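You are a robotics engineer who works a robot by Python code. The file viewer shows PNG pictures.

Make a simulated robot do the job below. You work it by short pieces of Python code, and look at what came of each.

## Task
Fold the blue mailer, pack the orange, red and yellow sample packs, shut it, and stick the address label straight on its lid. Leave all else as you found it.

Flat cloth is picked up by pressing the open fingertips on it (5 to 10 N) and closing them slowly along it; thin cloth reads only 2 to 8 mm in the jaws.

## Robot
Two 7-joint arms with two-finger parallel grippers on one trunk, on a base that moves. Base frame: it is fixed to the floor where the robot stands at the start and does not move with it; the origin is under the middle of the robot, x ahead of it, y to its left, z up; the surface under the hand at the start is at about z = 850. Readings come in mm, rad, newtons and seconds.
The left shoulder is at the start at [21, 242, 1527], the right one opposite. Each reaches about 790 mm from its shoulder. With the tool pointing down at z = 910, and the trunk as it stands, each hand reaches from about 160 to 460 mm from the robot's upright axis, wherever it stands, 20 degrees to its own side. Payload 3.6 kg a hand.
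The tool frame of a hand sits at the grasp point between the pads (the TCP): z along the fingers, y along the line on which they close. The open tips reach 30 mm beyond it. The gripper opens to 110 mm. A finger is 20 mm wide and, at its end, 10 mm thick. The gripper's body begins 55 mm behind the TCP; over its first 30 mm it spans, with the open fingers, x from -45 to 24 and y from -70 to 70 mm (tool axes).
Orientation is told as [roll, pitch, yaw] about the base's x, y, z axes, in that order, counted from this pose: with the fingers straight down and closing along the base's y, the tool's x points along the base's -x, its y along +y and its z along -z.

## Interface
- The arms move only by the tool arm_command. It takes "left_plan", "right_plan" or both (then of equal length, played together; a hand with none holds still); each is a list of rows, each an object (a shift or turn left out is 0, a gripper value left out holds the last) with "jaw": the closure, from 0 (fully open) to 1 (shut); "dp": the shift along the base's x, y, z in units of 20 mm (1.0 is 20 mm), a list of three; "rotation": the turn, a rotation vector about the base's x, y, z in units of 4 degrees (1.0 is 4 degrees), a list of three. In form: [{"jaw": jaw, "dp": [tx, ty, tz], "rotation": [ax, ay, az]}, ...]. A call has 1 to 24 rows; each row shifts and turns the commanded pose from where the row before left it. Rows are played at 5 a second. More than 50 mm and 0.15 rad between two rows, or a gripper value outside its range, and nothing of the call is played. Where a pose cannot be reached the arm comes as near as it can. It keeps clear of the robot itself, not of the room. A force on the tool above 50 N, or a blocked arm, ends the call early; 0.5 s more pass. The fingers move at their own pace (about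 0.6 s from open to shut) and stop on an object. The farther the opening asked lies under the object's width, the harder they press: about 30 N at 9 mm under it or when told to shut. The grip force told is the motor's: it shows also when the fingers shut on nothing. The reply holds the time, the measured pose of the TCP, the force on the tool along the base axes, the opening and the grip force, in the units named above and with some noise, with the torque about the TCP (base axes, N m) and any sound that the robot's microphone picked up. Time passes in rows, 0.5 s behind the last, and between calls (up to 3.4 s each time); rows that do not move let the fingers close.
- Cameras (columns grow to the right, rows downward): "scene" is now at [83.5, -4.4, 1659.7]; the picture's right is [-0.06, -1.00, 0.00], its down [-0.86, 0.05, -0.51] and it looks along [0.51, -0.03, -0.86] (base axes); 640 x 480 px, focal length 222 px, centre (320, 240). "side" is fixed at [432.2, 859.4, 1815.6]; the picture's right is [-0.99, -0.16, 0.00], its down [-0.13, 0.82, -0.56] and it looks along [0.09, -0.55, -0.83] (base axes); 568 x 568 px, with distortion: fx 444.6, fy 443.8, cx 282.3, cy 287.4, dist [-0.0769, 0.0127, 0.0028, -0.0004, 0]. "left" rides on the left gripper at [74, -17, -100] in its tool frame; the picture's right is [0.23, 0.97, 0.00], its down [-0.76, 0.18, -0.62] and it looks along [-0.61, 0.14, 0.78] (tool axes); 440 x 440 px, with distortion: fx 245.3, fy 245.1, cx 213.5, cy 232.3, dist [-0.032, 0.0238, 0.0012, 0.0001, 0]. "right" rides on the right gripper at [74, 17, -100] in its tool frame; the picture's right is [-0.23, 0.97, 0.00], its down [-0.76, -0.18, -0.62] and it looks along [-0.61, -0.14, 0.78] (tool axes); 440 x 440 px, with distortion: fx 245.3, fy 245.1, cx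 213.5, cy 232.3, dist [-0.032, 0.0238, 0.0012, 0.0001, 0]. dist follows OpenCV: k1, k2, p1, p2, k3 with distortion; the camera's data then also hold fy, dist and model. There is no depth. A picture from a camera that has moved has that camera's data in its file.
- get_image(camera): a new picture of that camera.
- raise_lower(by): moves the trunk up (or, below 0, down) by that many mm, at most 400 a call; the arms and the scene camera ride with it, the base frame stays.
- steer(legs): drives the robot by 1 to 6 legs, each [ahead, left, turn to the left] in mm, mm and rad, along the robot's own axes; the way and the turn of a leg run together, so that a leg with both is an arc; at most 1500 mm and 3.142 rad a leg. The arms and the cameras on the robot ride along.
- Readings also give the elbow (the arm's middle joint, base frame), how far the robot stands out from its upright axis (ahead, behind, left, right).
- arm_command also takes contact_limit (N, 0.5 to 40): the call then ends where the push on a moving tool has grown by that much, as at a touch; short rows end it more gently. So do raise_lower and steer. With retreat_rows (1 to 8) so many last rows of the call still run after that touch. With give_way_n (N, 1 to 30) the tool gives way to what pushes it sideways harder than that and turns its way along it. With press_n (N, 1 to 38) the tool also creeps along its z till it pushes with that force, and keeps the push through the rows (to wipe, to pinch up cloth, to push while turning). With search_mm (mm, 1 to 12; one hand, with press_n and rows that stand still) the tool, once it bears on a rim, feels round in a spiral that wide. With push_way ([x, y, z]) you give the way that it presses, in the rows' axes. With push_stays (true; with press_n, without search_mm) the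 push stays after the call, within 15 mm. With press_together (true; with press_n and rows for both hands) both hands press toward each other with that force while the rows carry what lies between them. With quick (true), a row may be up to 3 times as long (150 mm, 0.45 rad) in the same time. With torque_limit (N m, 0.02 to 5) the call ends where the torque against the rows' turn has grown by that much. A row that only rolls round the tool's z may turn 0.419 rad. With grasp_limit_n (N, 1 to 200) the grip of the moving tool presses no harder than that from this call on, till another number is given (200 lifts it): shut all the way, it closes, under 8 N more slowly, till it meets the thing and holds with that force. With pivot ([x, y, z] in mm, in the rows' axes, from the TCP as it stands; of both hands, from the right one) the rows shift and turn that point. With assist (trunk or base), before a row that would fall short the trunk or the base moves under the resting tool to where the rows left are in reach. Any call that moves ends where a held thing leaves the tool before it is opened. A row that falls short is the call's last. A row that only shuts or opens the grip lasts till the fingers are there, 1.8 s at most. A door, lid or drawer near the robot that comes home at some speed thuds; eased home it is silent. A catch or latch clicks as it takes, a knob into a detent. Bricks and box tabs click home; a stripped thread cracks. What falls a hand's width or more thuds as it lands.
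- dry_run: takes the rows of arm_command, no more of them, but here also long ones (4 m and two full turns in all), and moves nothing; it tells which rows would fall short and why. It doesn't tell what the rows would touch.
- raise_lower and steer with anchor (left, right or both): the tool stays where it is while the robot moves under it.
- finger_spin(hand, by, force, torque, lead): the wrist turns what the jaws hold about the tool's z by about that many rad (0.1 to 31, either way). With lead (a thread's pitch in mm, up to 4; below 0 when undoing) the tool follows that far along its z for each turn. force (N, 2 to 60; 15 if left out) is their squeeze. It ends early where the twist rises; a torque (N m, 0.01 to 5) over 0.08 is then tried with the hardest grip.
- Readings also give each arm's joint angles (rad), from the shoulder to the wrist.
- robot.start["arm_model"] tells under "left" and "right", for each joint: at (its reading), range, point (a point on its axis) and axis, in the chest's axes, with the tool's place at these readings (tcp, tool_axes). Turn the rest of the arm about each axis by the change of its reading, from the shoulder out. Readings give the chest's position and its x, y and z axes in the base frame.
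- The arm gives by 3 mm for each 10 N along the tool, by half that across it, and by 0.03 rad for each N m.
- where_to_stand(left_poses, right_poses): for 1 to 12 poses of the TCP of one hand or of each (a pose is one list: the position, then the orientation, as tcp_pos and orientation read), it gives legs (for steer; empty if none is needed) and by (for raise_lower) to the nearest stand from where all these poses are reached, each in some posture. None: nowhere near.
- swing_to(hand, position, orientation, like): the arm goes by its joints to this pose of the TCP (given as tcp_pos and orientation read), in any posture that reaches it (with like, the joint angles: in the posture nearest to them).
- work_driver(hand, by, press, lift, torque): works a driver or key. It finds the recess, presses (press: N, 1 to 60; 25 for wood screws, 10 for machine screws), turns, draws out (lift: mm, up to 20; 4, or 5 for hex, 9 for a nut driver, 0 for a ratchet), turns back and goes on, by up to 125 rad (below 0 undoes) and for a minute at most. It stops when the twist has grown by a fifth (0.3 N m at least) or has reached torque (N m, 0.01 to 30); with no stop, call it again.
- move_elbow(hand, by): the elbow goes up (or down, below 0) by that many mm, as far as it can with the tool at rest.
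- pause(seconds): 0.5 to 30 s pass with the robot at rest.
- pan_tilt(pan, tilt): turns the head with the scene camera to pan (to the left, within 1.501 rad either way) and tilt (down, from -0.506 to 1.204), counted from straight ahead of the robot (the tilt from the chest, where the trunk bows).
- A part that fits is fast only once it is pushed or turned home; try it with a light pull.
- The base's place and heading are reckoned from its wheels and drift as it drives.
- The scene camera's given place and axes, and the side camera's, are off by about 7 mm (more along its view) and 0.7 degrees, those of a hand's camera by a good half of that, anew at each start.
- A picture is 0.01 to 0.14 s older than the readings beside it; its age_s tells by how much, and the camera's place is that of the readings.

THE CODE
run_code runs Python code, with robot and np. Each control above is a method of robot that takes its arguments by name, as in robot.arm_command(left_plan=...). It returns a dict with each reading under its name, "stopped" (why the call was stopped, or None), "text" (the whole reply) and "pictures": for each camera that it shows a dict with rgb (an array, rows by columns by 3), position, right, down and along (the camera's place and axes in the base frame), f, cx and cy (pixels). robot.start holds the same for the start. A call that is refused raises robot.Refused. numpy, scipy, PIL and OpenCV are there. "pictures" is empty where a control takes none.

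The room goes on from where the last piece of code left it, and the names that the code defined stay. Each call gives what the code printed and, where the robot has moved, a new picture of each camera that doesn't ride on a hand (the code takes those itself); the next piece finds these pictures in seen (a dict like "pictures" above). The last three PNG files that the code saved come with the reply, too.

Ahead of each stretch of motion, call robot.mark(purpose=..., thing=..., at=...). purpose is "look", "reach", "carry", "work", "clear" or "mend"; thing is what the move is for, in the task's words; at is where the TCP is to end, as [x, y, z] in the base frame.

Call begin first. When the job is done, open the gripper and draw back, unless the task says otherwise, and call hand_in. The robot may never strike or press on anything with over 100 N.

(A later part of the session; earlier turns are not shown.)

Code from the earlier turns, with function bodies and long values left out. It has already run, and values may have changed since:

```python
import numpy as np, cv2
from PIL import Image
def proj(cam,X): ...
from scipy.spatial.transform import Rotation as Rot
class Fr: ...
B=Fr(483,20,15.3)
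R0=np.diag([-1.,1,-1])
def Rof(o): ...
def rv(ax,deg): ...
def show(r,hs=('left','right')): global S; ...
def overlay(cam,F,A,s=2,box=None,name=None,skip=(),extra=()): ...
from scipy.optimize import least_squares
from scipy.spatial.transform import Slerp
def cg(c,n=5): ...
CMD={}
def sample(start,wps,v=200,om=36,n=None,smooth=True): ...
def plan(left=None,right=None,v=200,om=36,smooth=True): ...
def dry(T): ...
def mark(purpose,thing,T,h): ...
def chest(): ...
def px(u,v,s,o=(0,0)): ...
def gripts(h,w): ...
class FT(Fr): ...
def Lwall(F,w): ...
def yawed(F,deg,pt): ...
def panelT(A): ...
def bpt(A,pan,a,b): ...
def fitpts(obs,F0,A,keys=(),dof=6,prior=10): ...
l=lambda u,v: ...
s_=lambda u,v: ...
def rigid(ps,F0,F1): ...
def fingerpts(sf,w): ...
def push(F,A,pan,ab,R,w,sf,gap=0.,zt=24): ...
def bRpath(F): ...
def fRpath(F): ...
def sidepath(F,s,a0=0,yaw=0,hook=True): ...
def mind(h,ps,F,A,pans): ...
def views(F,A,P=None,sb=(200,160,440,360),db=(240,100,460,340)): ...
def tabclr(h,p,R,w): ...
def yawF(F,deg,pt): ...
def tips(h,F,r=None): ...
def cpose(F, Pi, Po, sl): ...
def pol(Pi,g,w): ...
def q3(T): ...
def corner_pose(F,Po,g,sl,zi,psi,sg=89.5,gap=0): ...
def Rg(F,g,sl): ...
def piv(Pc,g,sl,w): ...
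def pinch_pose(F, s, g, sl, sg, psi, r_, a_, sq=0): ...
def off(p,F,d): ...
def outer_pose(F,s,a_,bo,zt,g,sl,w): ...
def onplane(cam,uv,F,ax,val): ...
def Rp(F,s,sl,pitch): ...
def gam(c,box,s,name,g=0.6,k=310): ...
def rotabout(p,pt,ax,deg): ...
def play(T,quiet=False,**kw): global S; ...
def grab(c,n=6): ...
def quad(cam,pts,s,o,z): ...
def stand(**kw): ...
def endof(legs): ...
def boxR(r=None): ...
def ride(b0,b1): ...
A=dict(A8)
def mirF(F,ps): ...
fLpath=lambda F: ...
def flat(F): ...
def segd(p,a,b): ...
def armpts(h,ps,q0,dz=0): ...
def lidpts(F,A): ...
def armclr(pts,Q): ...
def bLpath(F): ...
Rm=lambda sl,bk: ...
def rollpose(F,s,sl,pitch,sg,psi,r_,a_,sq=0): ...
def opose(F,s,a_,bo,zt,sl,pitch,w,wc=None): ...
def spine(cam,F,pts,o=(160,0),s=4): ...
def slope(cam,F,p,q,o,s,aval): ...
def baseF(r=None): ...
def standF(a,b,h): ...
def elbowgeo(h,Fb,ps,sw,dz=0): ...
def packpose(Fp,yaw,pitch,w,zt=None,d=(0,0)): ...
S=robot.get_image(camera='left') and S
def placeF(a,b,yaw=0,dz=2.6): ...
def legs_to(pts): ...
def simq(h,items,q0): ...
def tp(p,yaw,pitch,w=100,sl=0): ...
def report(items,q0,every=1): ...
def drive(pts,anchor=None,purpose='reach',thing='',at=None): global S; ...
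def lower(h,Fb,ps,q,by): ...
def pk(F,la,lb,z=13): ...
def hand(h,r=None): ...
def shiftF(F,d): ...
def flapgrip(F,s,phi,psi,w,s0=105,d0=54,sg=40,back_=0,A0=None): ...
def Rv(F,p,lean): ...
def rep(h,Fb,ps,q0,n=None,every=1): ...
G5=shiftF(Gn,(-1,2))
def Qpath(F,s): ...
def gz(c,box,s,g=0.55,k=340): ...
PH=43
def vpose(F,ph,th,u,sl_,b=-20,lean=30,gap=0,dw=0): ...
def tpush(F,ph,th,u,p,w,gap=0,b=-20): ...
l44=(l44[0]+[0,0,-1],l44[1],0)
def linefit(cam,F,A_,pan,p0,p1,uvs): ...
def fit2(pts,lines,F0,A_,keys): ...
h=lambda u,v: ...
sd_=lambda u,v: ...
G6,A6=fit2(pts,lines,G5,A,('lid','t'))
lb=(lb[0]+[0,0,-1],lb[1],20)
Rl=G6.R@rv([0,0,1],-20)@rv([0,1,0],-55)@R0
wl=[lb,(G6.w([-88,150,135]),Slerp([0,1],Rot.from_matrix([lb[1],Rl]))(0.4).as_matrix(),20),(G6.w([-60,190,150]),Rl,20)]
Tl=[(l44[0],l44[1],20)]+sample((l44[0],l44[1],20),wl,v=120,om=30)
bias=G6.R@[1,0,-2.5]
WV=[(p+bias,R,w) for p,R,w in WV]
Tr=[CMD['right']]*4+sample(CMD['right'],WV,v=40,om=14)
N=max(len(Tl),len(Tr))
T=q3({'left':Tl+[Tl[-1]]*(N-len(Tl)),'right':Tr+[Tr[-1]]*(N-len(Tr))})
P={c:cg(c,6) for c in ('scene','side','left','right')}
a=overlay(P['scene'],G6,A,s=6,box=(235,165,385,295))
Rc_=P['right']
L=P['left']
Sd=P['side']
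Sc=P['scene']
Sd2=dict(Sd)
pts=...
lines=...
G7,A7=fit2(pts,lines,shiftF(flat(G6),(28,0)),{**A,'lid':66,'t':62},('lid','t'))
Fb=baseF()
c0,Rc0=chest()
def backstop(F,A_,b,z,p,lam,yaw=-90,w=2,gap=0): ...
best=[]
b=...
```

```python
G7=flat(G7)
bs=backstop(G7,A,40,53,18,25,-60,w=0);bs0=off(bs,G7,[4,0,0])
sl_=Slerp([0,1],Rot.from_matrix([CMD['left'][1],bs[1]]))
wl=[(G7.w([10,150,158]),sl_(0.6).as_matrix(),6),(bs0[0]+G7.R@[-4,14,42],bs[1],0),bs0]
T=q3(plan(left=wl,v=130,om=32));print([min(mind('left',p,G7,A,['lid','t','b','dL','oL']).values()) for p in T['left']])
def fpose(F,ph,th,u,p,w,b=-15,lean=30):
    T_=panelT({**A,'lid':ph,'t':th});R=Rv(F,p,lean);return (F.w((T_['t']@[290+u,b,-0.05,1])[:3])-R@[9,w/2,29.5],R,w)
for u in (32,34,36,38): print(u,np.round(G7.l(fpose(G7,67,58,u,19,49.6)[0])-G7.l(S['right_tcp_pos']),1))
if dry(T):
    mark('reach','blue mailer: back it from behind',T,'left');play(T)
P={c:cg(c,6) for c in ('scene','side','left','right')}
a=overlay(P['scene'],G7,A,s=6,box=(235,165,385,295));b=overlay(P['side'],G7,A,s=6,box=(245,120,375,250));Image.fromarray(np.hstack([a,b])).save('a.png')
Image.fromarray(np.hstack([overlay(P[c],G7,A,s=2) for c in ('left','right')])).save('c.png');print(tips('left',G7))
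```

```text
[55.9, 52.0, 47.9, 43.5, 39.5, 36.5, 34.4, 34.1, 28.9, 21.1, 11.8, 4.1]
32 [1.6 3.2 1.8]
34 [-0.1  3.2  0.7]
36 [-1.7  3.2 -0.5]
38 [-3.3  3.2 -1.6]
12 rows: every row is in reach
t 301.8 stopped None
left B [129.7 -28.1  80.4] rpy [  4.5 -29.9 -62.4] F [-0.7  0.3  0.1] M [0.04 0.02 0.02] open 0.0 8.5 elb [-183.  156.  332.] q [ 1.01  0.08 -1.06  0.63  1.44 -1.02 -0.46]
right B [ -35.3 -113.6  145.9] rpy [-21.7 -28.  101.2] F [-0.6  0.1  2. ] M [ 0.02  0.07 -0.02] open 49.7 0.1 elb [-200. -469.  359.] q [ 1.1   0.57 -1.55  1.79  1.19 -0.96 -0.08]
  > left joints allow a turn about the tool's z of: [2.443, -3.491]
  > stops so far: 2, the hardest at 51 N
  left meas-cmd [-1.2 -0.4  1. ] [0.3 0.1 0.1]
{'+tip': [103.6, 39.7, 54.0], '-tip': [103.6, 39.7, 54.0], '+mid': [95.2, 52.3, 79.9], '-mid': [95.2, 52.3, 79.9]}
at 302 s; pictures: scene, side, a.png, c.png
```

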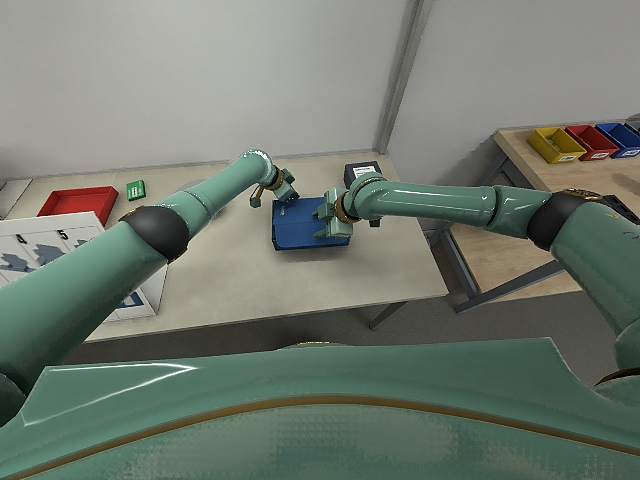

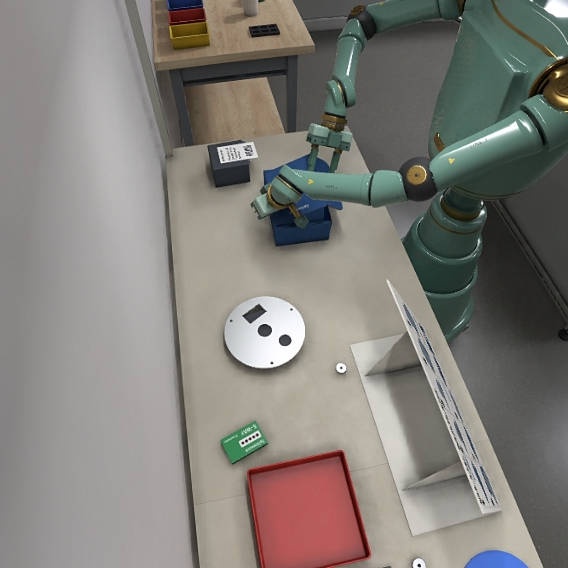

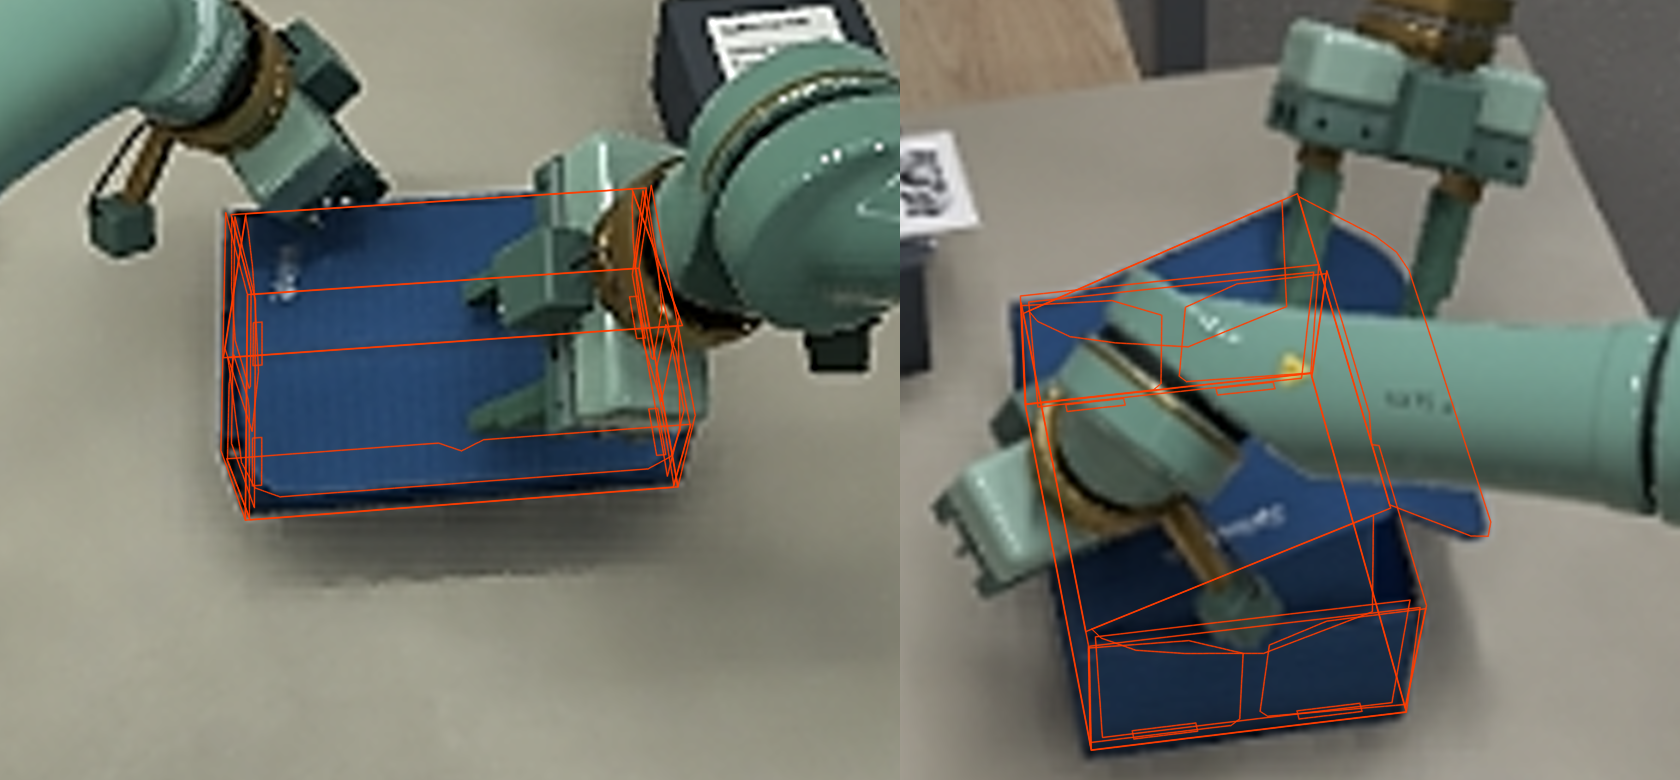

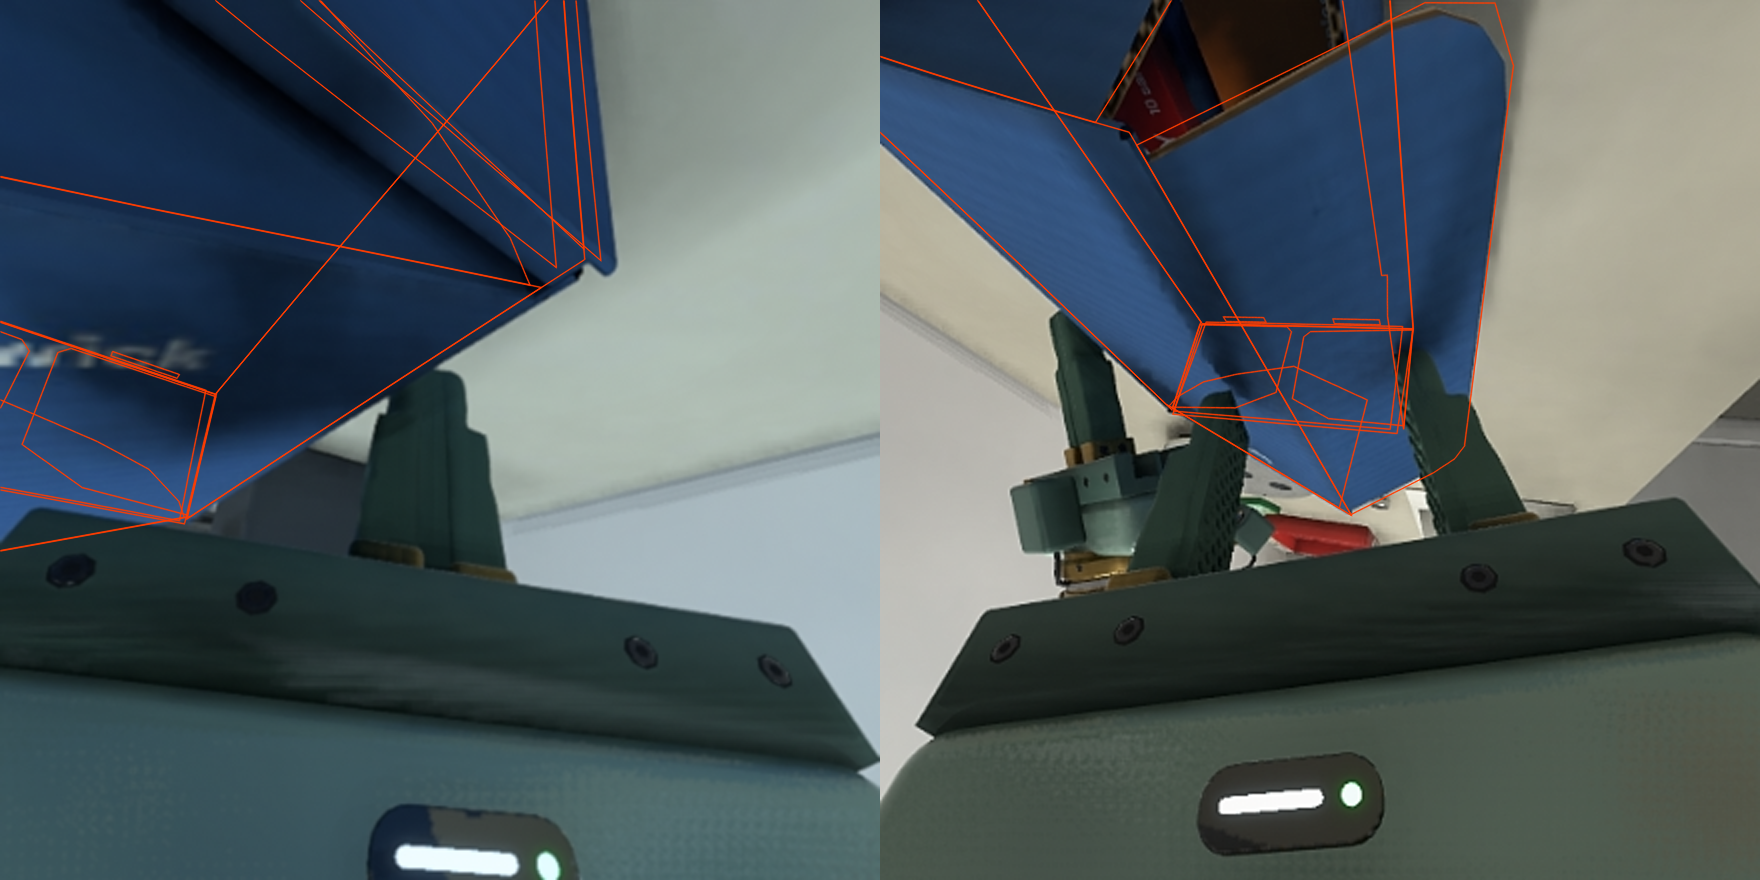

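```python
import inspect
P={c_:cg(c_) for c_ in ('scene','side','left','right')}
views(G7,A,P)
show(S)
print(CMD)
print(bs,bs0)
```

```text
t 301.8 stopped None
left B [129.7 -28.1  80.4] rpy [  4.5 -29.9 -62.4] F [-0.7  0.3  0.1] M [0.04 0.02 0.02] open 0.0 8.5 elb [-183.  156.  332.] q [ 1.01  0.08 -1.06  0.63  1.44 -1.02 -0.46]
right B [ -35.3 -113.6  145.9] rpy [-21.7 -28.  101.2] F [-0.6  0.1  2. ] M [ 0.02  0.07 -0.02] open 49.7 0.1 elb [-200. -469.  359.] q [ 1.1   0.57 -1.55  1.79  1.19 -0.96 -0.08]
  > left joints allow a turn about the tool's z of: [2.443, -3.491]
  > stops so far: 2, the hardest at 51 N
{'left': (array([616.54190275,  27.84198099, 929.3584978 ]), array([[-0.5878457 ,  0.70471527,  0.39725788],
       [ 0.63390637,  0.70635276, -0.31500555],
       [-0.50259342,  0.06664964, -0.86194993]]), np.float64(0.0)), 'right': (array([480.16437076, -99.62050932, 995.60817751]), array([[ 0.39280701, -0.9093072 ,  0.1373429 ],
       [-0.78901327, -0.25652148,  0.5582605 ],
       [-0.47239889, -0.32765401, -0.81821888]]), np.float64(50.18701151790614))}
(array([612.7388725,  26.6022387, 929.3584978]), array([[-0.5878457 ,  0.70471527,  0.39725788],
       [ 0.63390637,  0.70635276, -0.31500555],
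       [-0.50259342,  0.06664964, -0.86194993]]), 0) (array([616.54190275,  27.84198099, 929.3584978 ]), array([[-0.5878457 ,  0.70471527,  0.39725788],
       [ 0.63390637,  0.70635276, -0.31500555],
       [-0.50259342,  0.06664964, -0.86194993]]), 0)
at 302 s; pictures: a.png, b.png, c.png
```

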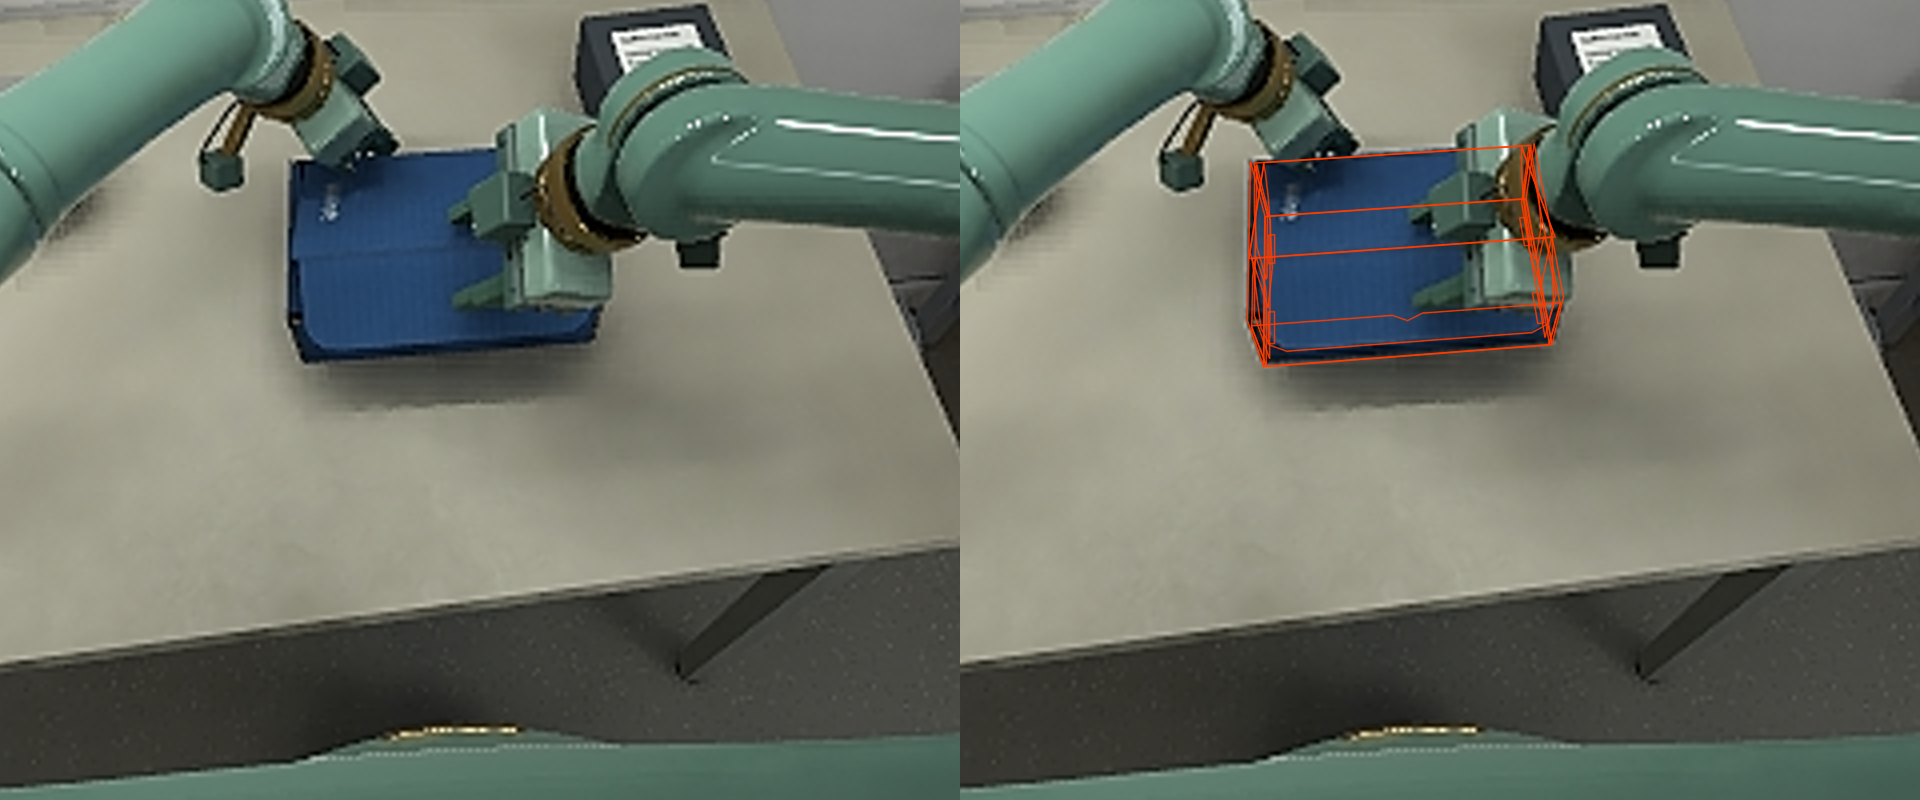

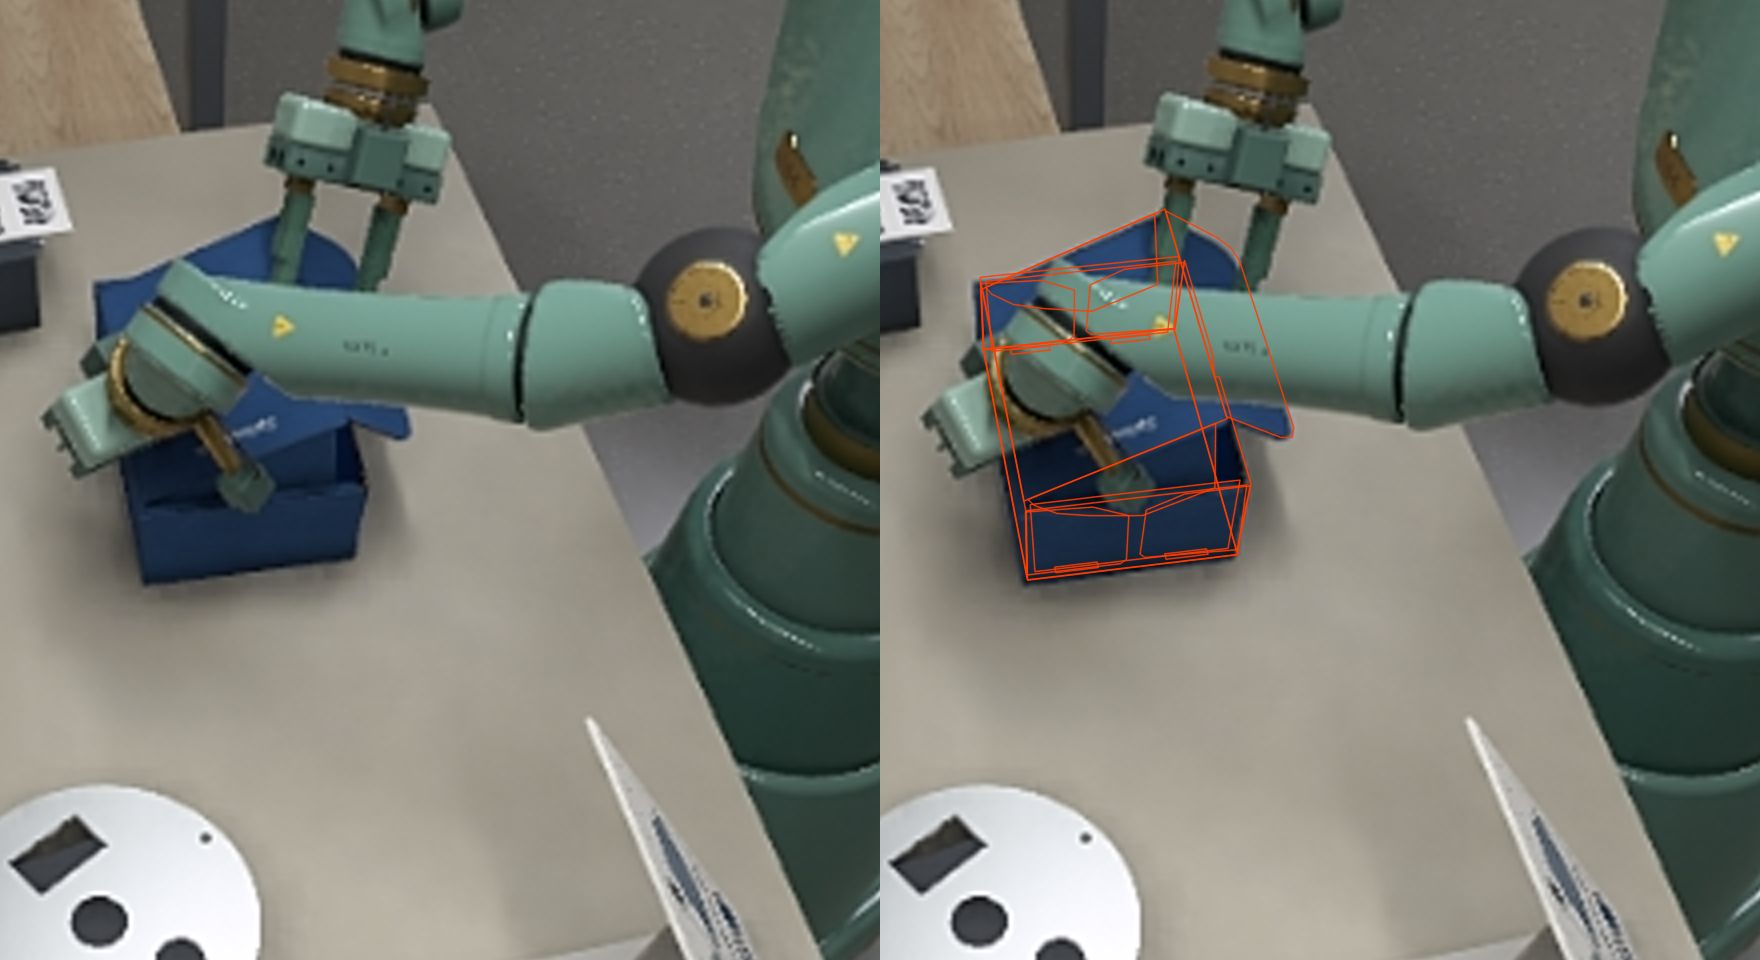

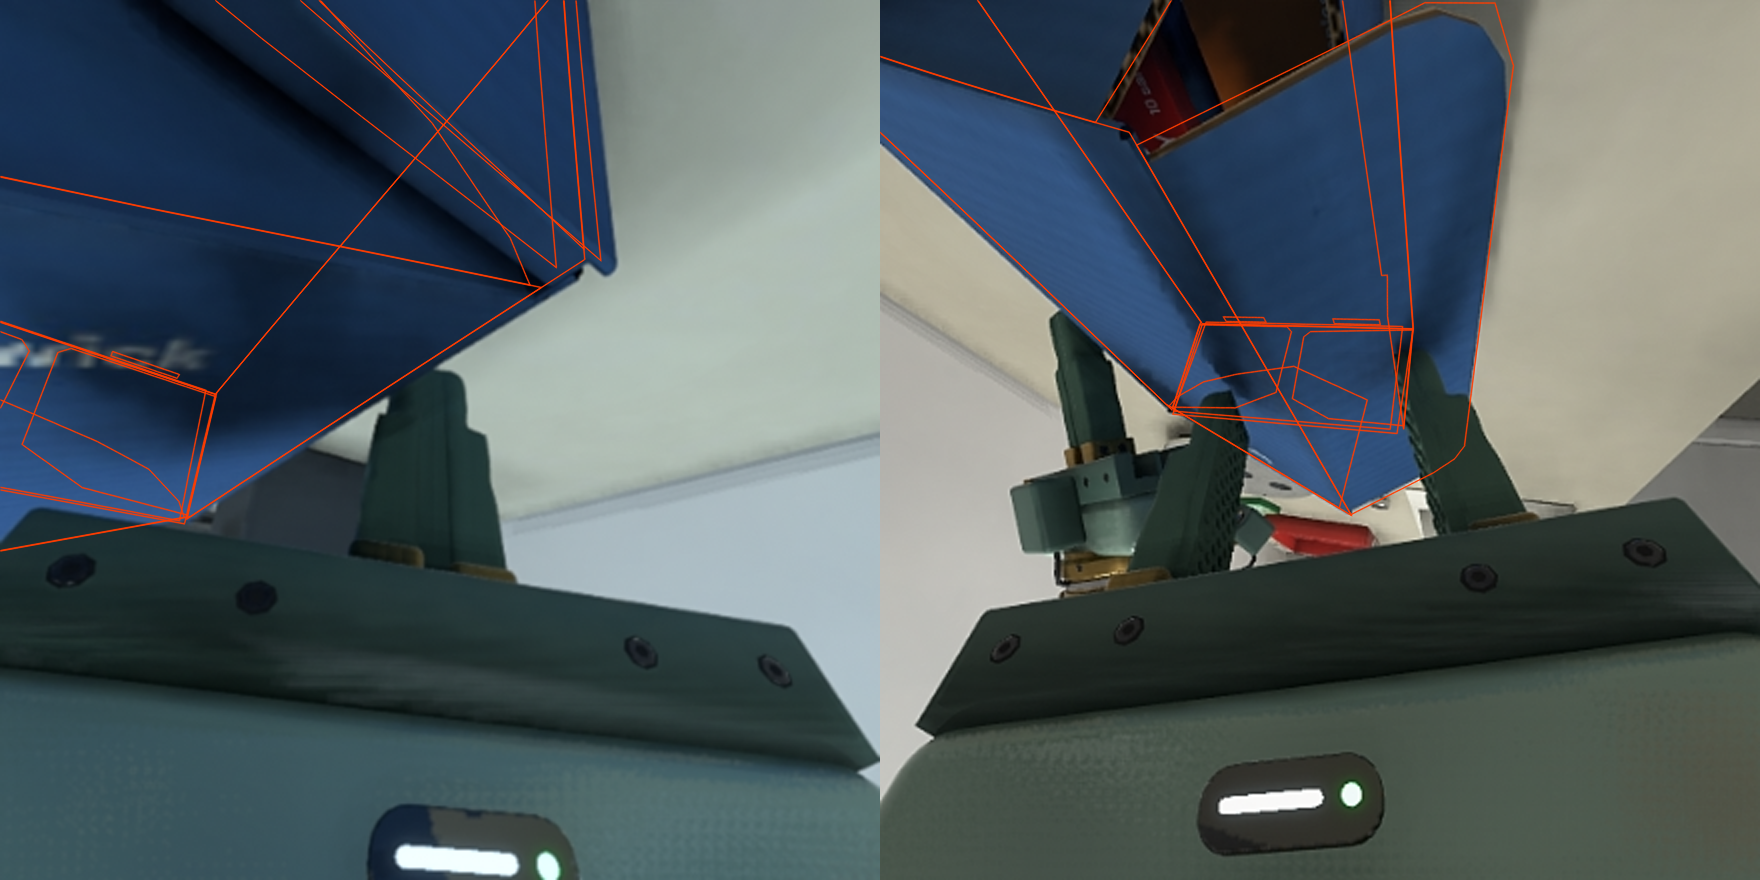

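```python
def mvF(F,da): 
    o=F.w([da,0,0]);return Fr(o[0],o[1],F.deg,F.o[2])
seq=[(0,66.7,61,0.3),(-6,66,70,1),(-13,62.5,82,1.5),(-20,59.5,94,2),(-27,59.5,105,2.5)]
WL=[];WR=[]
for da,ph,th,bias in seq:
    F_=mvF(G7,da)
    WL.append(rigid(bs,G7,F_))
    ps=off(fpose(F_,ph,th,35,19,50.187,b=-18),F_,[bias,0,0]);WR.append(ps)
    Ax={**A,'lid':ph,'t':th}
    print(ph,th,'edge',np.round(bpt(Ax,'t',354,0),1),'R tcp',np.round(B.l(ps[0]),1),mind('right',ps,F_,Ax,['lid','t','f','dR']),mind('left',WL[-1],F_,Ax,['lid','b','dL']))
print(np.round(B.l(CMD['right'][0]),1))
T=plan(left=WL,right=WR,v=18,om=20)
dry(T)
for i in range(len(T['left'])): print(np.round(G7.l(T['left'][i][0]),1),np.round(G7.l(T['right'][i][0]),1))
```

```text
66.7 61 edge [-109.3    0.    89.8] R tcp [ -34.4 -113.4  145.5] {'lid': 2.0, 't': 0.0, 'f': 36.5, 'dR': 69.3} {'lid': 1.0, 'b': 0.3, 'dL': 30.5}
66 70 edge [-102.4    0.    84.5] R tcp [ -35.7 -113.4  143.3] {'lid': 0.3, 't': 0.0, 'f': 33.0, 'dR': 64.8} {'lid': 1.0, 'b': 0.3, 'dL': 29.7}
62.5 82 edge [-91.3   0.   86.5] R tcp [ -34.5 -113.4  147.8] {'lid': 0.8, 't': 0.0, 'f': 36.7, 'dR': 60.5} {'lid': 1.0, 'b': 0.3, 'dL': 26.1}
59.5 94 edge [-79.    0.   87.9] R tcp [ -32.7 -113.3  151.5] {'lid': 2.4, 't': 0.0, 'f': 40.4, 'dR': 56.5} {'lid': 1.0, 'b': 0.3, 'dL': 23.3}
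59.5 105 edge [-67.5   0.   83.5] R tcp [ -33.  -113.3  148.9] {'lid': 3.6, 't': 0.0, 'f': 39.1, 'dR': 52.6} {'lid': 1.0, 'b': 0.3, 'dL': 23.3}
[ -34.3 -114.6  145.6]
10 rows: every row is in reach
[94.7 52.7 78.9] [-72.7 -25.5 145.1]
[91.2 52.7 78.9] [-73.1 -24.9 144.7]
[87.8 52.7 78.9] [-74.1 -25.  142.8]
[84.3 52.7 78.9] [-74.  -25.  143.6]
[80.9 52.7 78.9] [-73.4 -25.  145.8]
[77.4 52.7 78.9] [-72.8 -25.  147.8]
[74.  52.7 78.9] [-71.8 -25.  149.8]
[70.6 52.7 78.9] [-71.1 -25.  151. ]
[67.1 52.7 78.9] [-71.2 -25.  149.7]
[65.4 52.7 78.9] [-71.5 -25.  148.4]
at 302 s; pictures: scene, side
```

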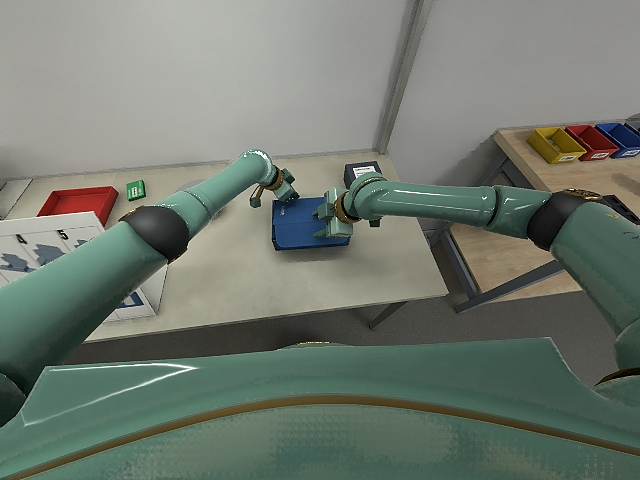

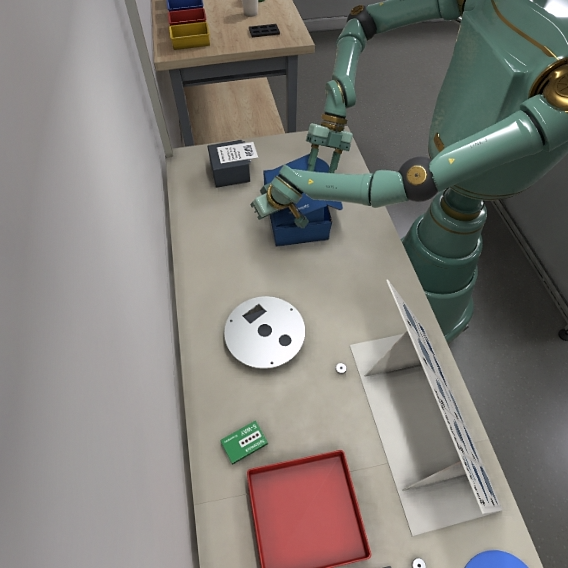

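```python
mark('work','tuck flap of the blue mailer',T,'left')
Tall=T
r=play({h_:t[:7] for h_,t in Tall.items()})
P={c_:cg(c_) for c_ in ('scene','side','left','right')}
Fx=mvF(G7,-18.4+1);Ax={**A,'lid':60.3,'t':89}
views(Fx,Ax,P)
```

```text
t 303.6 stopped None
left B [107.5 -27.7  82.8] rpy [  4.5 -30.  -62.5] F [4.5 1.2 3.4] M [ 0.03  0.03 -0.03] open 0.0 8.6 elb [-194.  189.  318.] q [ 0.96  0.18 -1.09  0.88  1.37 -1.05 -0.28]
right B [ -34.8 -114.9  149.2] rpy [-21.2 -28.1 103.5] F [-2.7 -1.1  2.2] M [-0.03  0.15  0.05] open 50.4 0.9 elb [-197. -472.  365.] q [ 1.12  0.57 -1.56  1.78  1.25 -0.95 -0.15]
  > left joints allow a turn about the tool's z of: [2.618, -3.316]
  > right joints allow a turn about the tool's z of: [3.316, -4.189]
  > stops so far: 2, the hardest at 51 N
  left meas-cmd [-1.   1.   3.4] [ 0.2  0.  -0. ]
  right meas-cmd [-1.5 -1.6 -1.1] [-0.2  0.4  0.3]
at 304 s; pictures: scene, side, a.png, b.png, c.png
```

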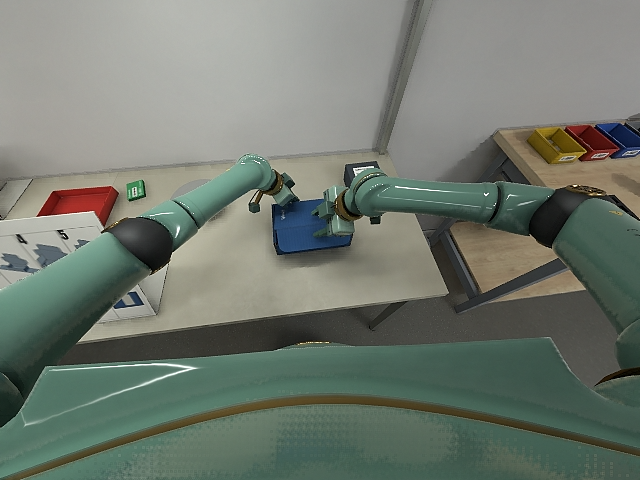

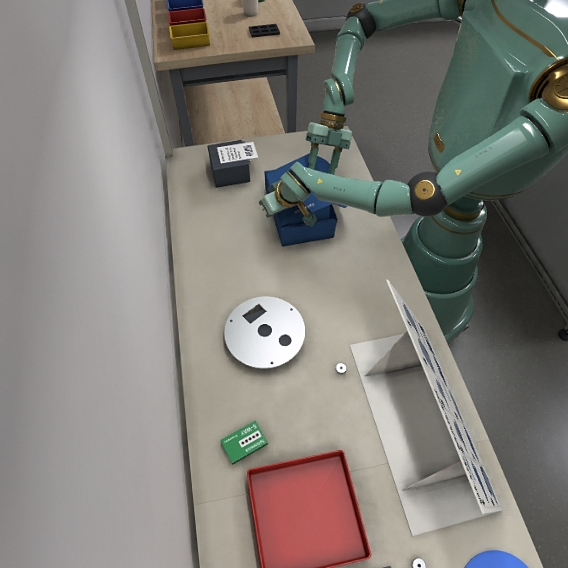

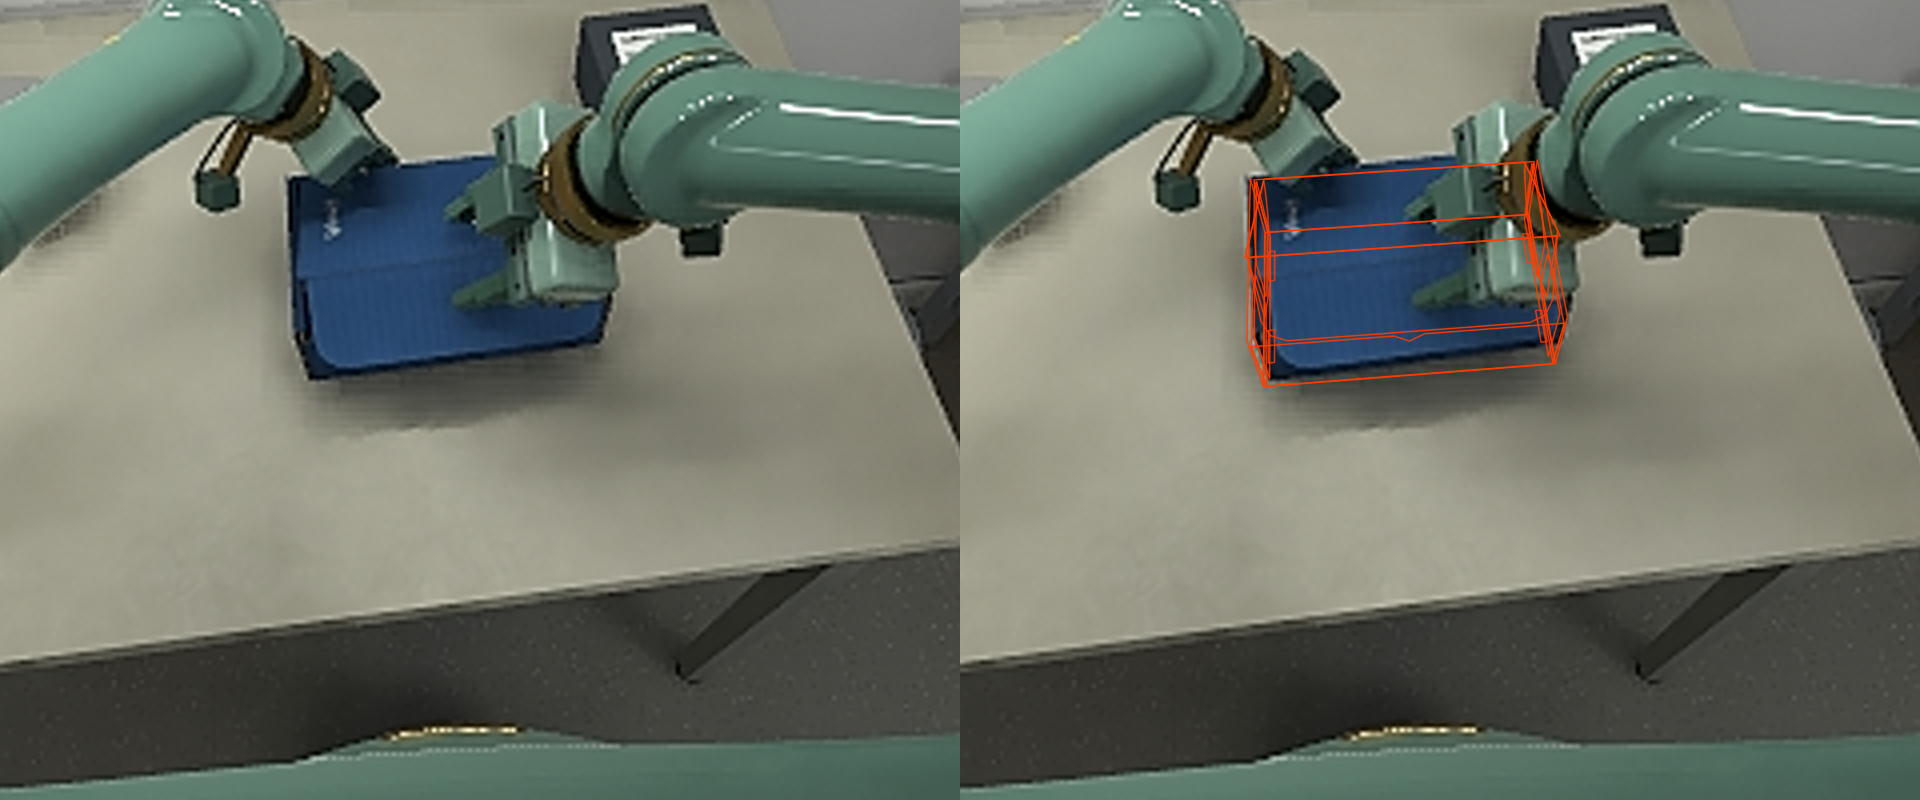

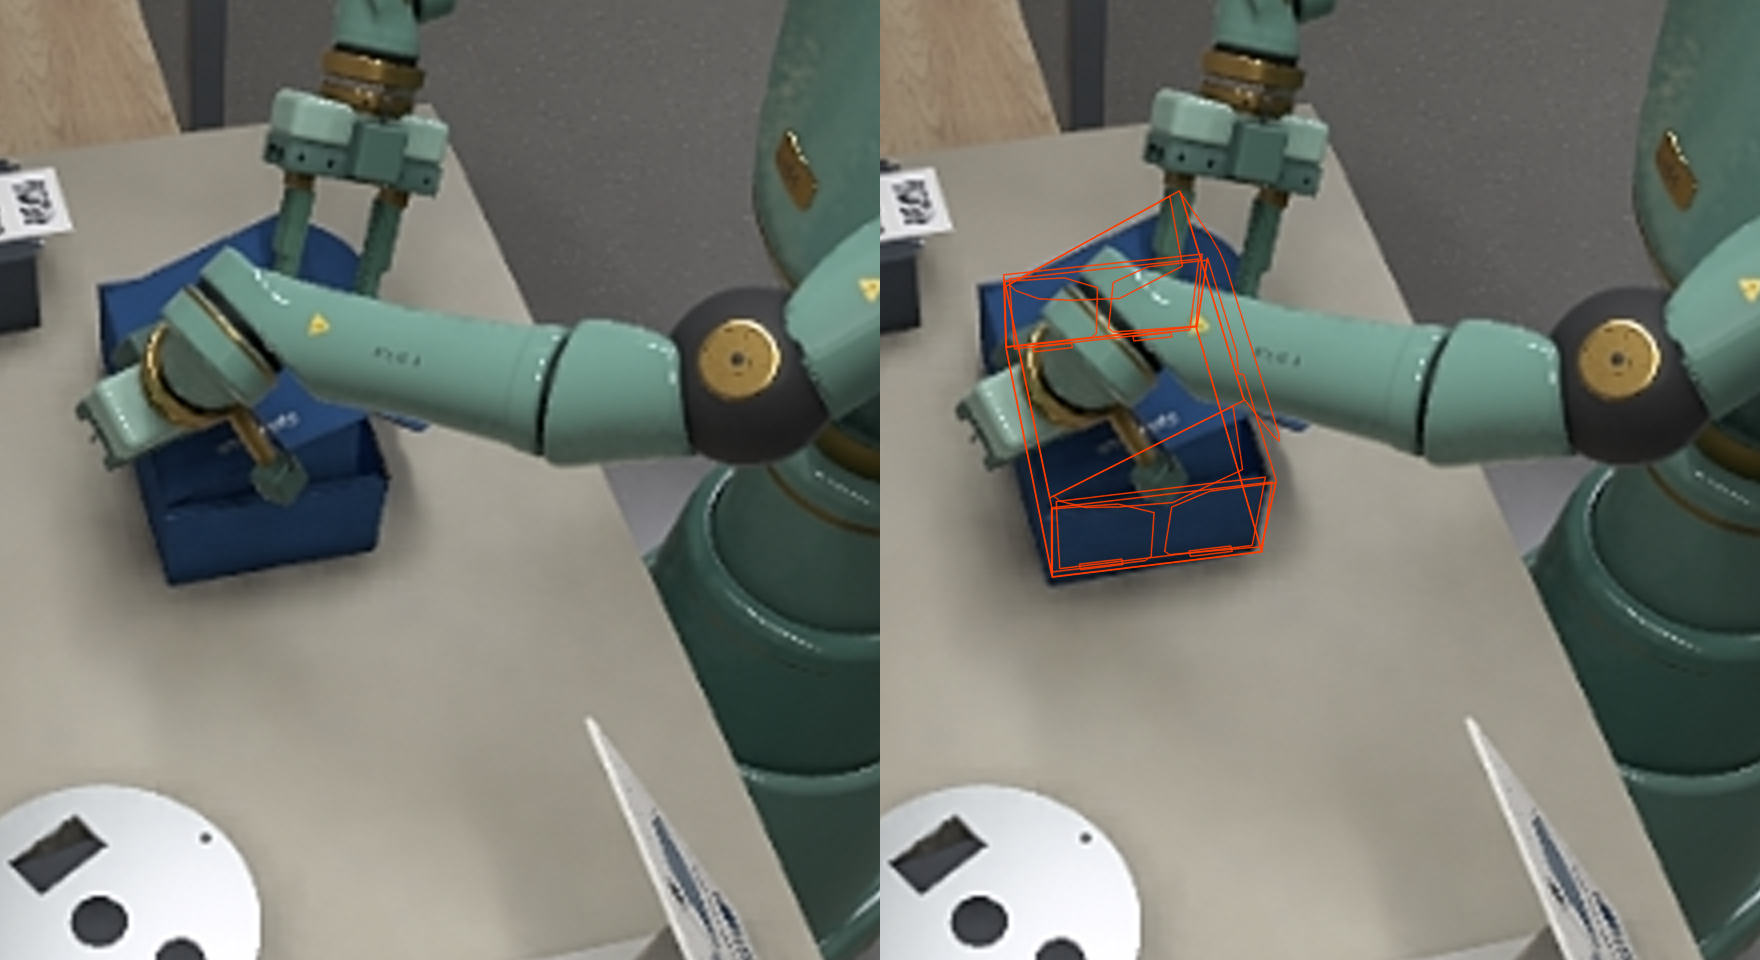

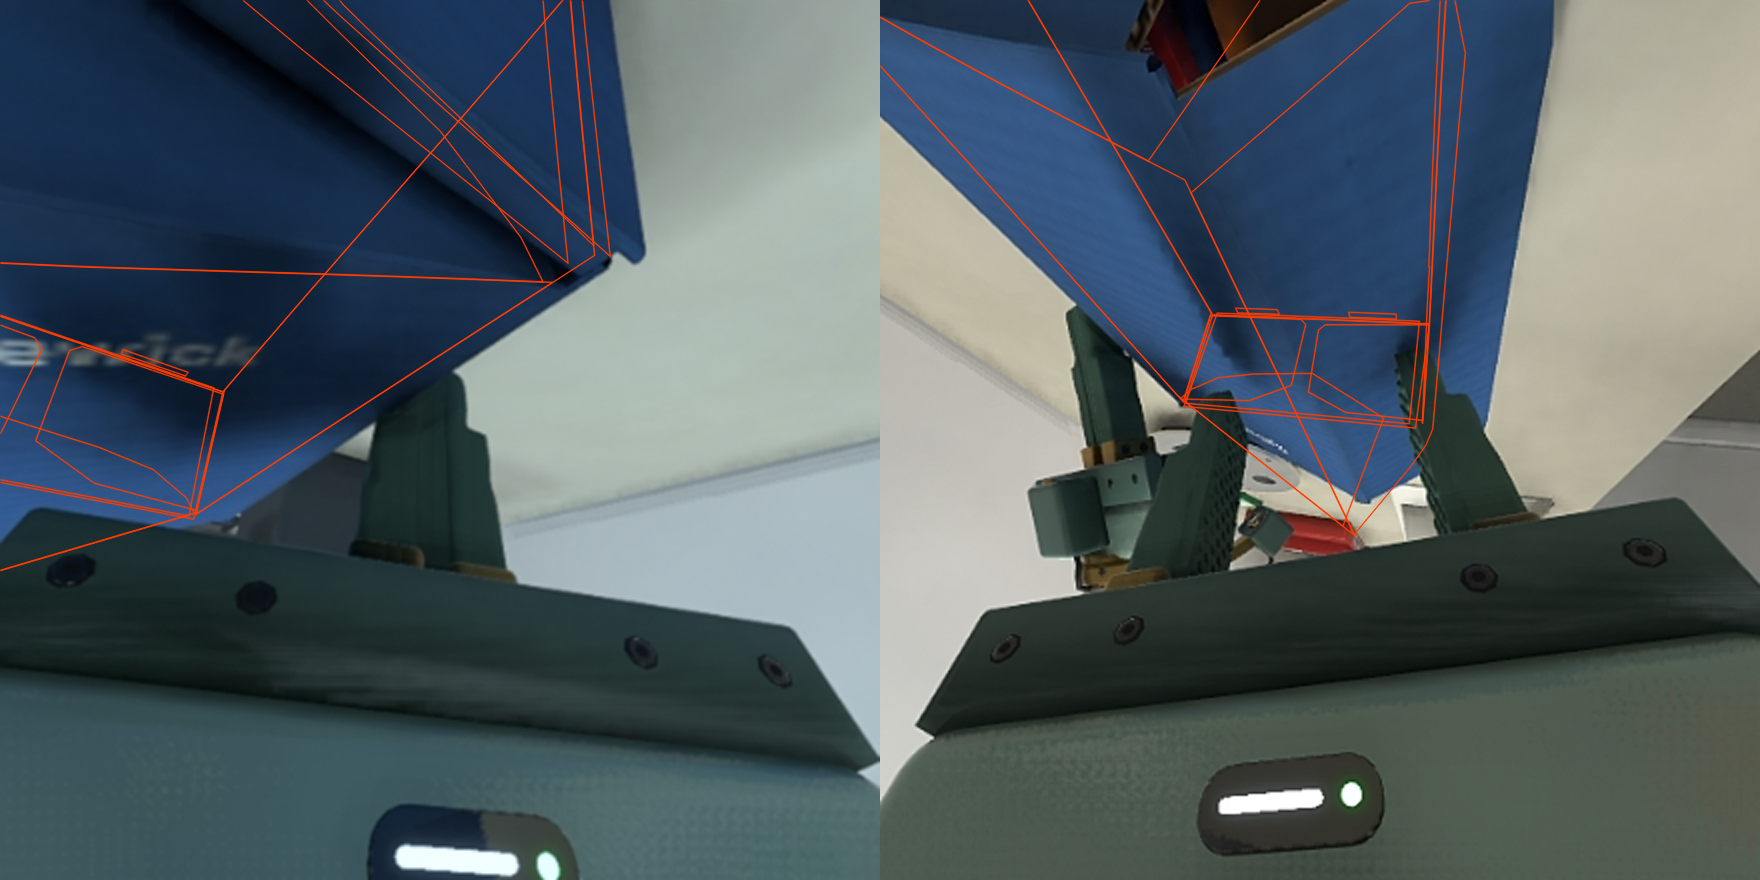

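```python
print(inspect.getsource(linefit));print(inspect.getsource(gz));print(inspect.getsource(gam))
Image.fromarray(cv2.resize(gam(P['right']['rgb']),None,fx=3,fy=3,interpolation=cv2.INTER_CUBIC)).save('a.png')
Image.fromarray(cv2.resize(gam(P['scene']['rgb'][180:270,260:370]),None,fx=12,fy=12,interpolation=cv2.INTER_CUBIC)).save('b.png')
Image.fromarray(cv2.resize(gam(P['side']['rgb'][140:260,250:370]),None,fx=10,fy=10,interpolation=cv2.INTER_CUBIC)).save('c.png')
```

```text
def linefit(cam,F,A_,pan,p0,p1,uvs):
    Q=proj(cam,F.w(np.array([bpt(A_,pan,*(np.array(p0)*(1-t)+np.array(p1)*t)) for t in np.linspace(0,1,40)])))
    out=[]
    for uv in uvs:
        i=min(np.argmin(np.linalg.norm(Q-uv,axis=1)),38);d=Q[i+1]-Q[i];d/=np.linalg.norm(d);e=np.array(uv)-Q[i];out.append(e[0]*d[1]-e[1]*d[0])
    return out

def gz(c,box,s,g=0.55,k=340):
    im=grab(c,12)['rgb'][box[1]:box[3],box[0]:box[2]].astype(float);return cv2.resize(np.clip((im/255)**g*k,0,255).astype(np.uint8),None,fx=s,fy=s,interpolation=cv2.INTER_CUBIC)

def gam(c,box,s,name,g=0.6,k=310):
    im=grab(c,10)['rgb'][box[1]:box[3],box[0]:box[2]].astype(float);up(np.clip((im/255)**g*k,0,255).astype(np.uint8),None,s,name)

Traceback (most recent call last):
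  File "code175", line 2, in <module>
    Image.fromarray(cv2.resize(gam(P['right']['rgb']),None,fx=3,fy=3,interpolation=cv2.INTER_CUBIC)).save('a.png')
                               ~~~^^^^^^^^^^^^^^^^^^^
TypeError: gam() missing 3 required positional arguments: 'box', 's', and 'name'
at 304 s; pictures: none, as the robot has not moved
```

```python
gam('right',(0,0,440,300),4,'a.png');gam('scene',(260,180,370,270),12,'b.png');gam('side',(250,140,370,260),10,'c.png')
```

```text
at 304 s; pictures: a.png, b.png, c.png
```

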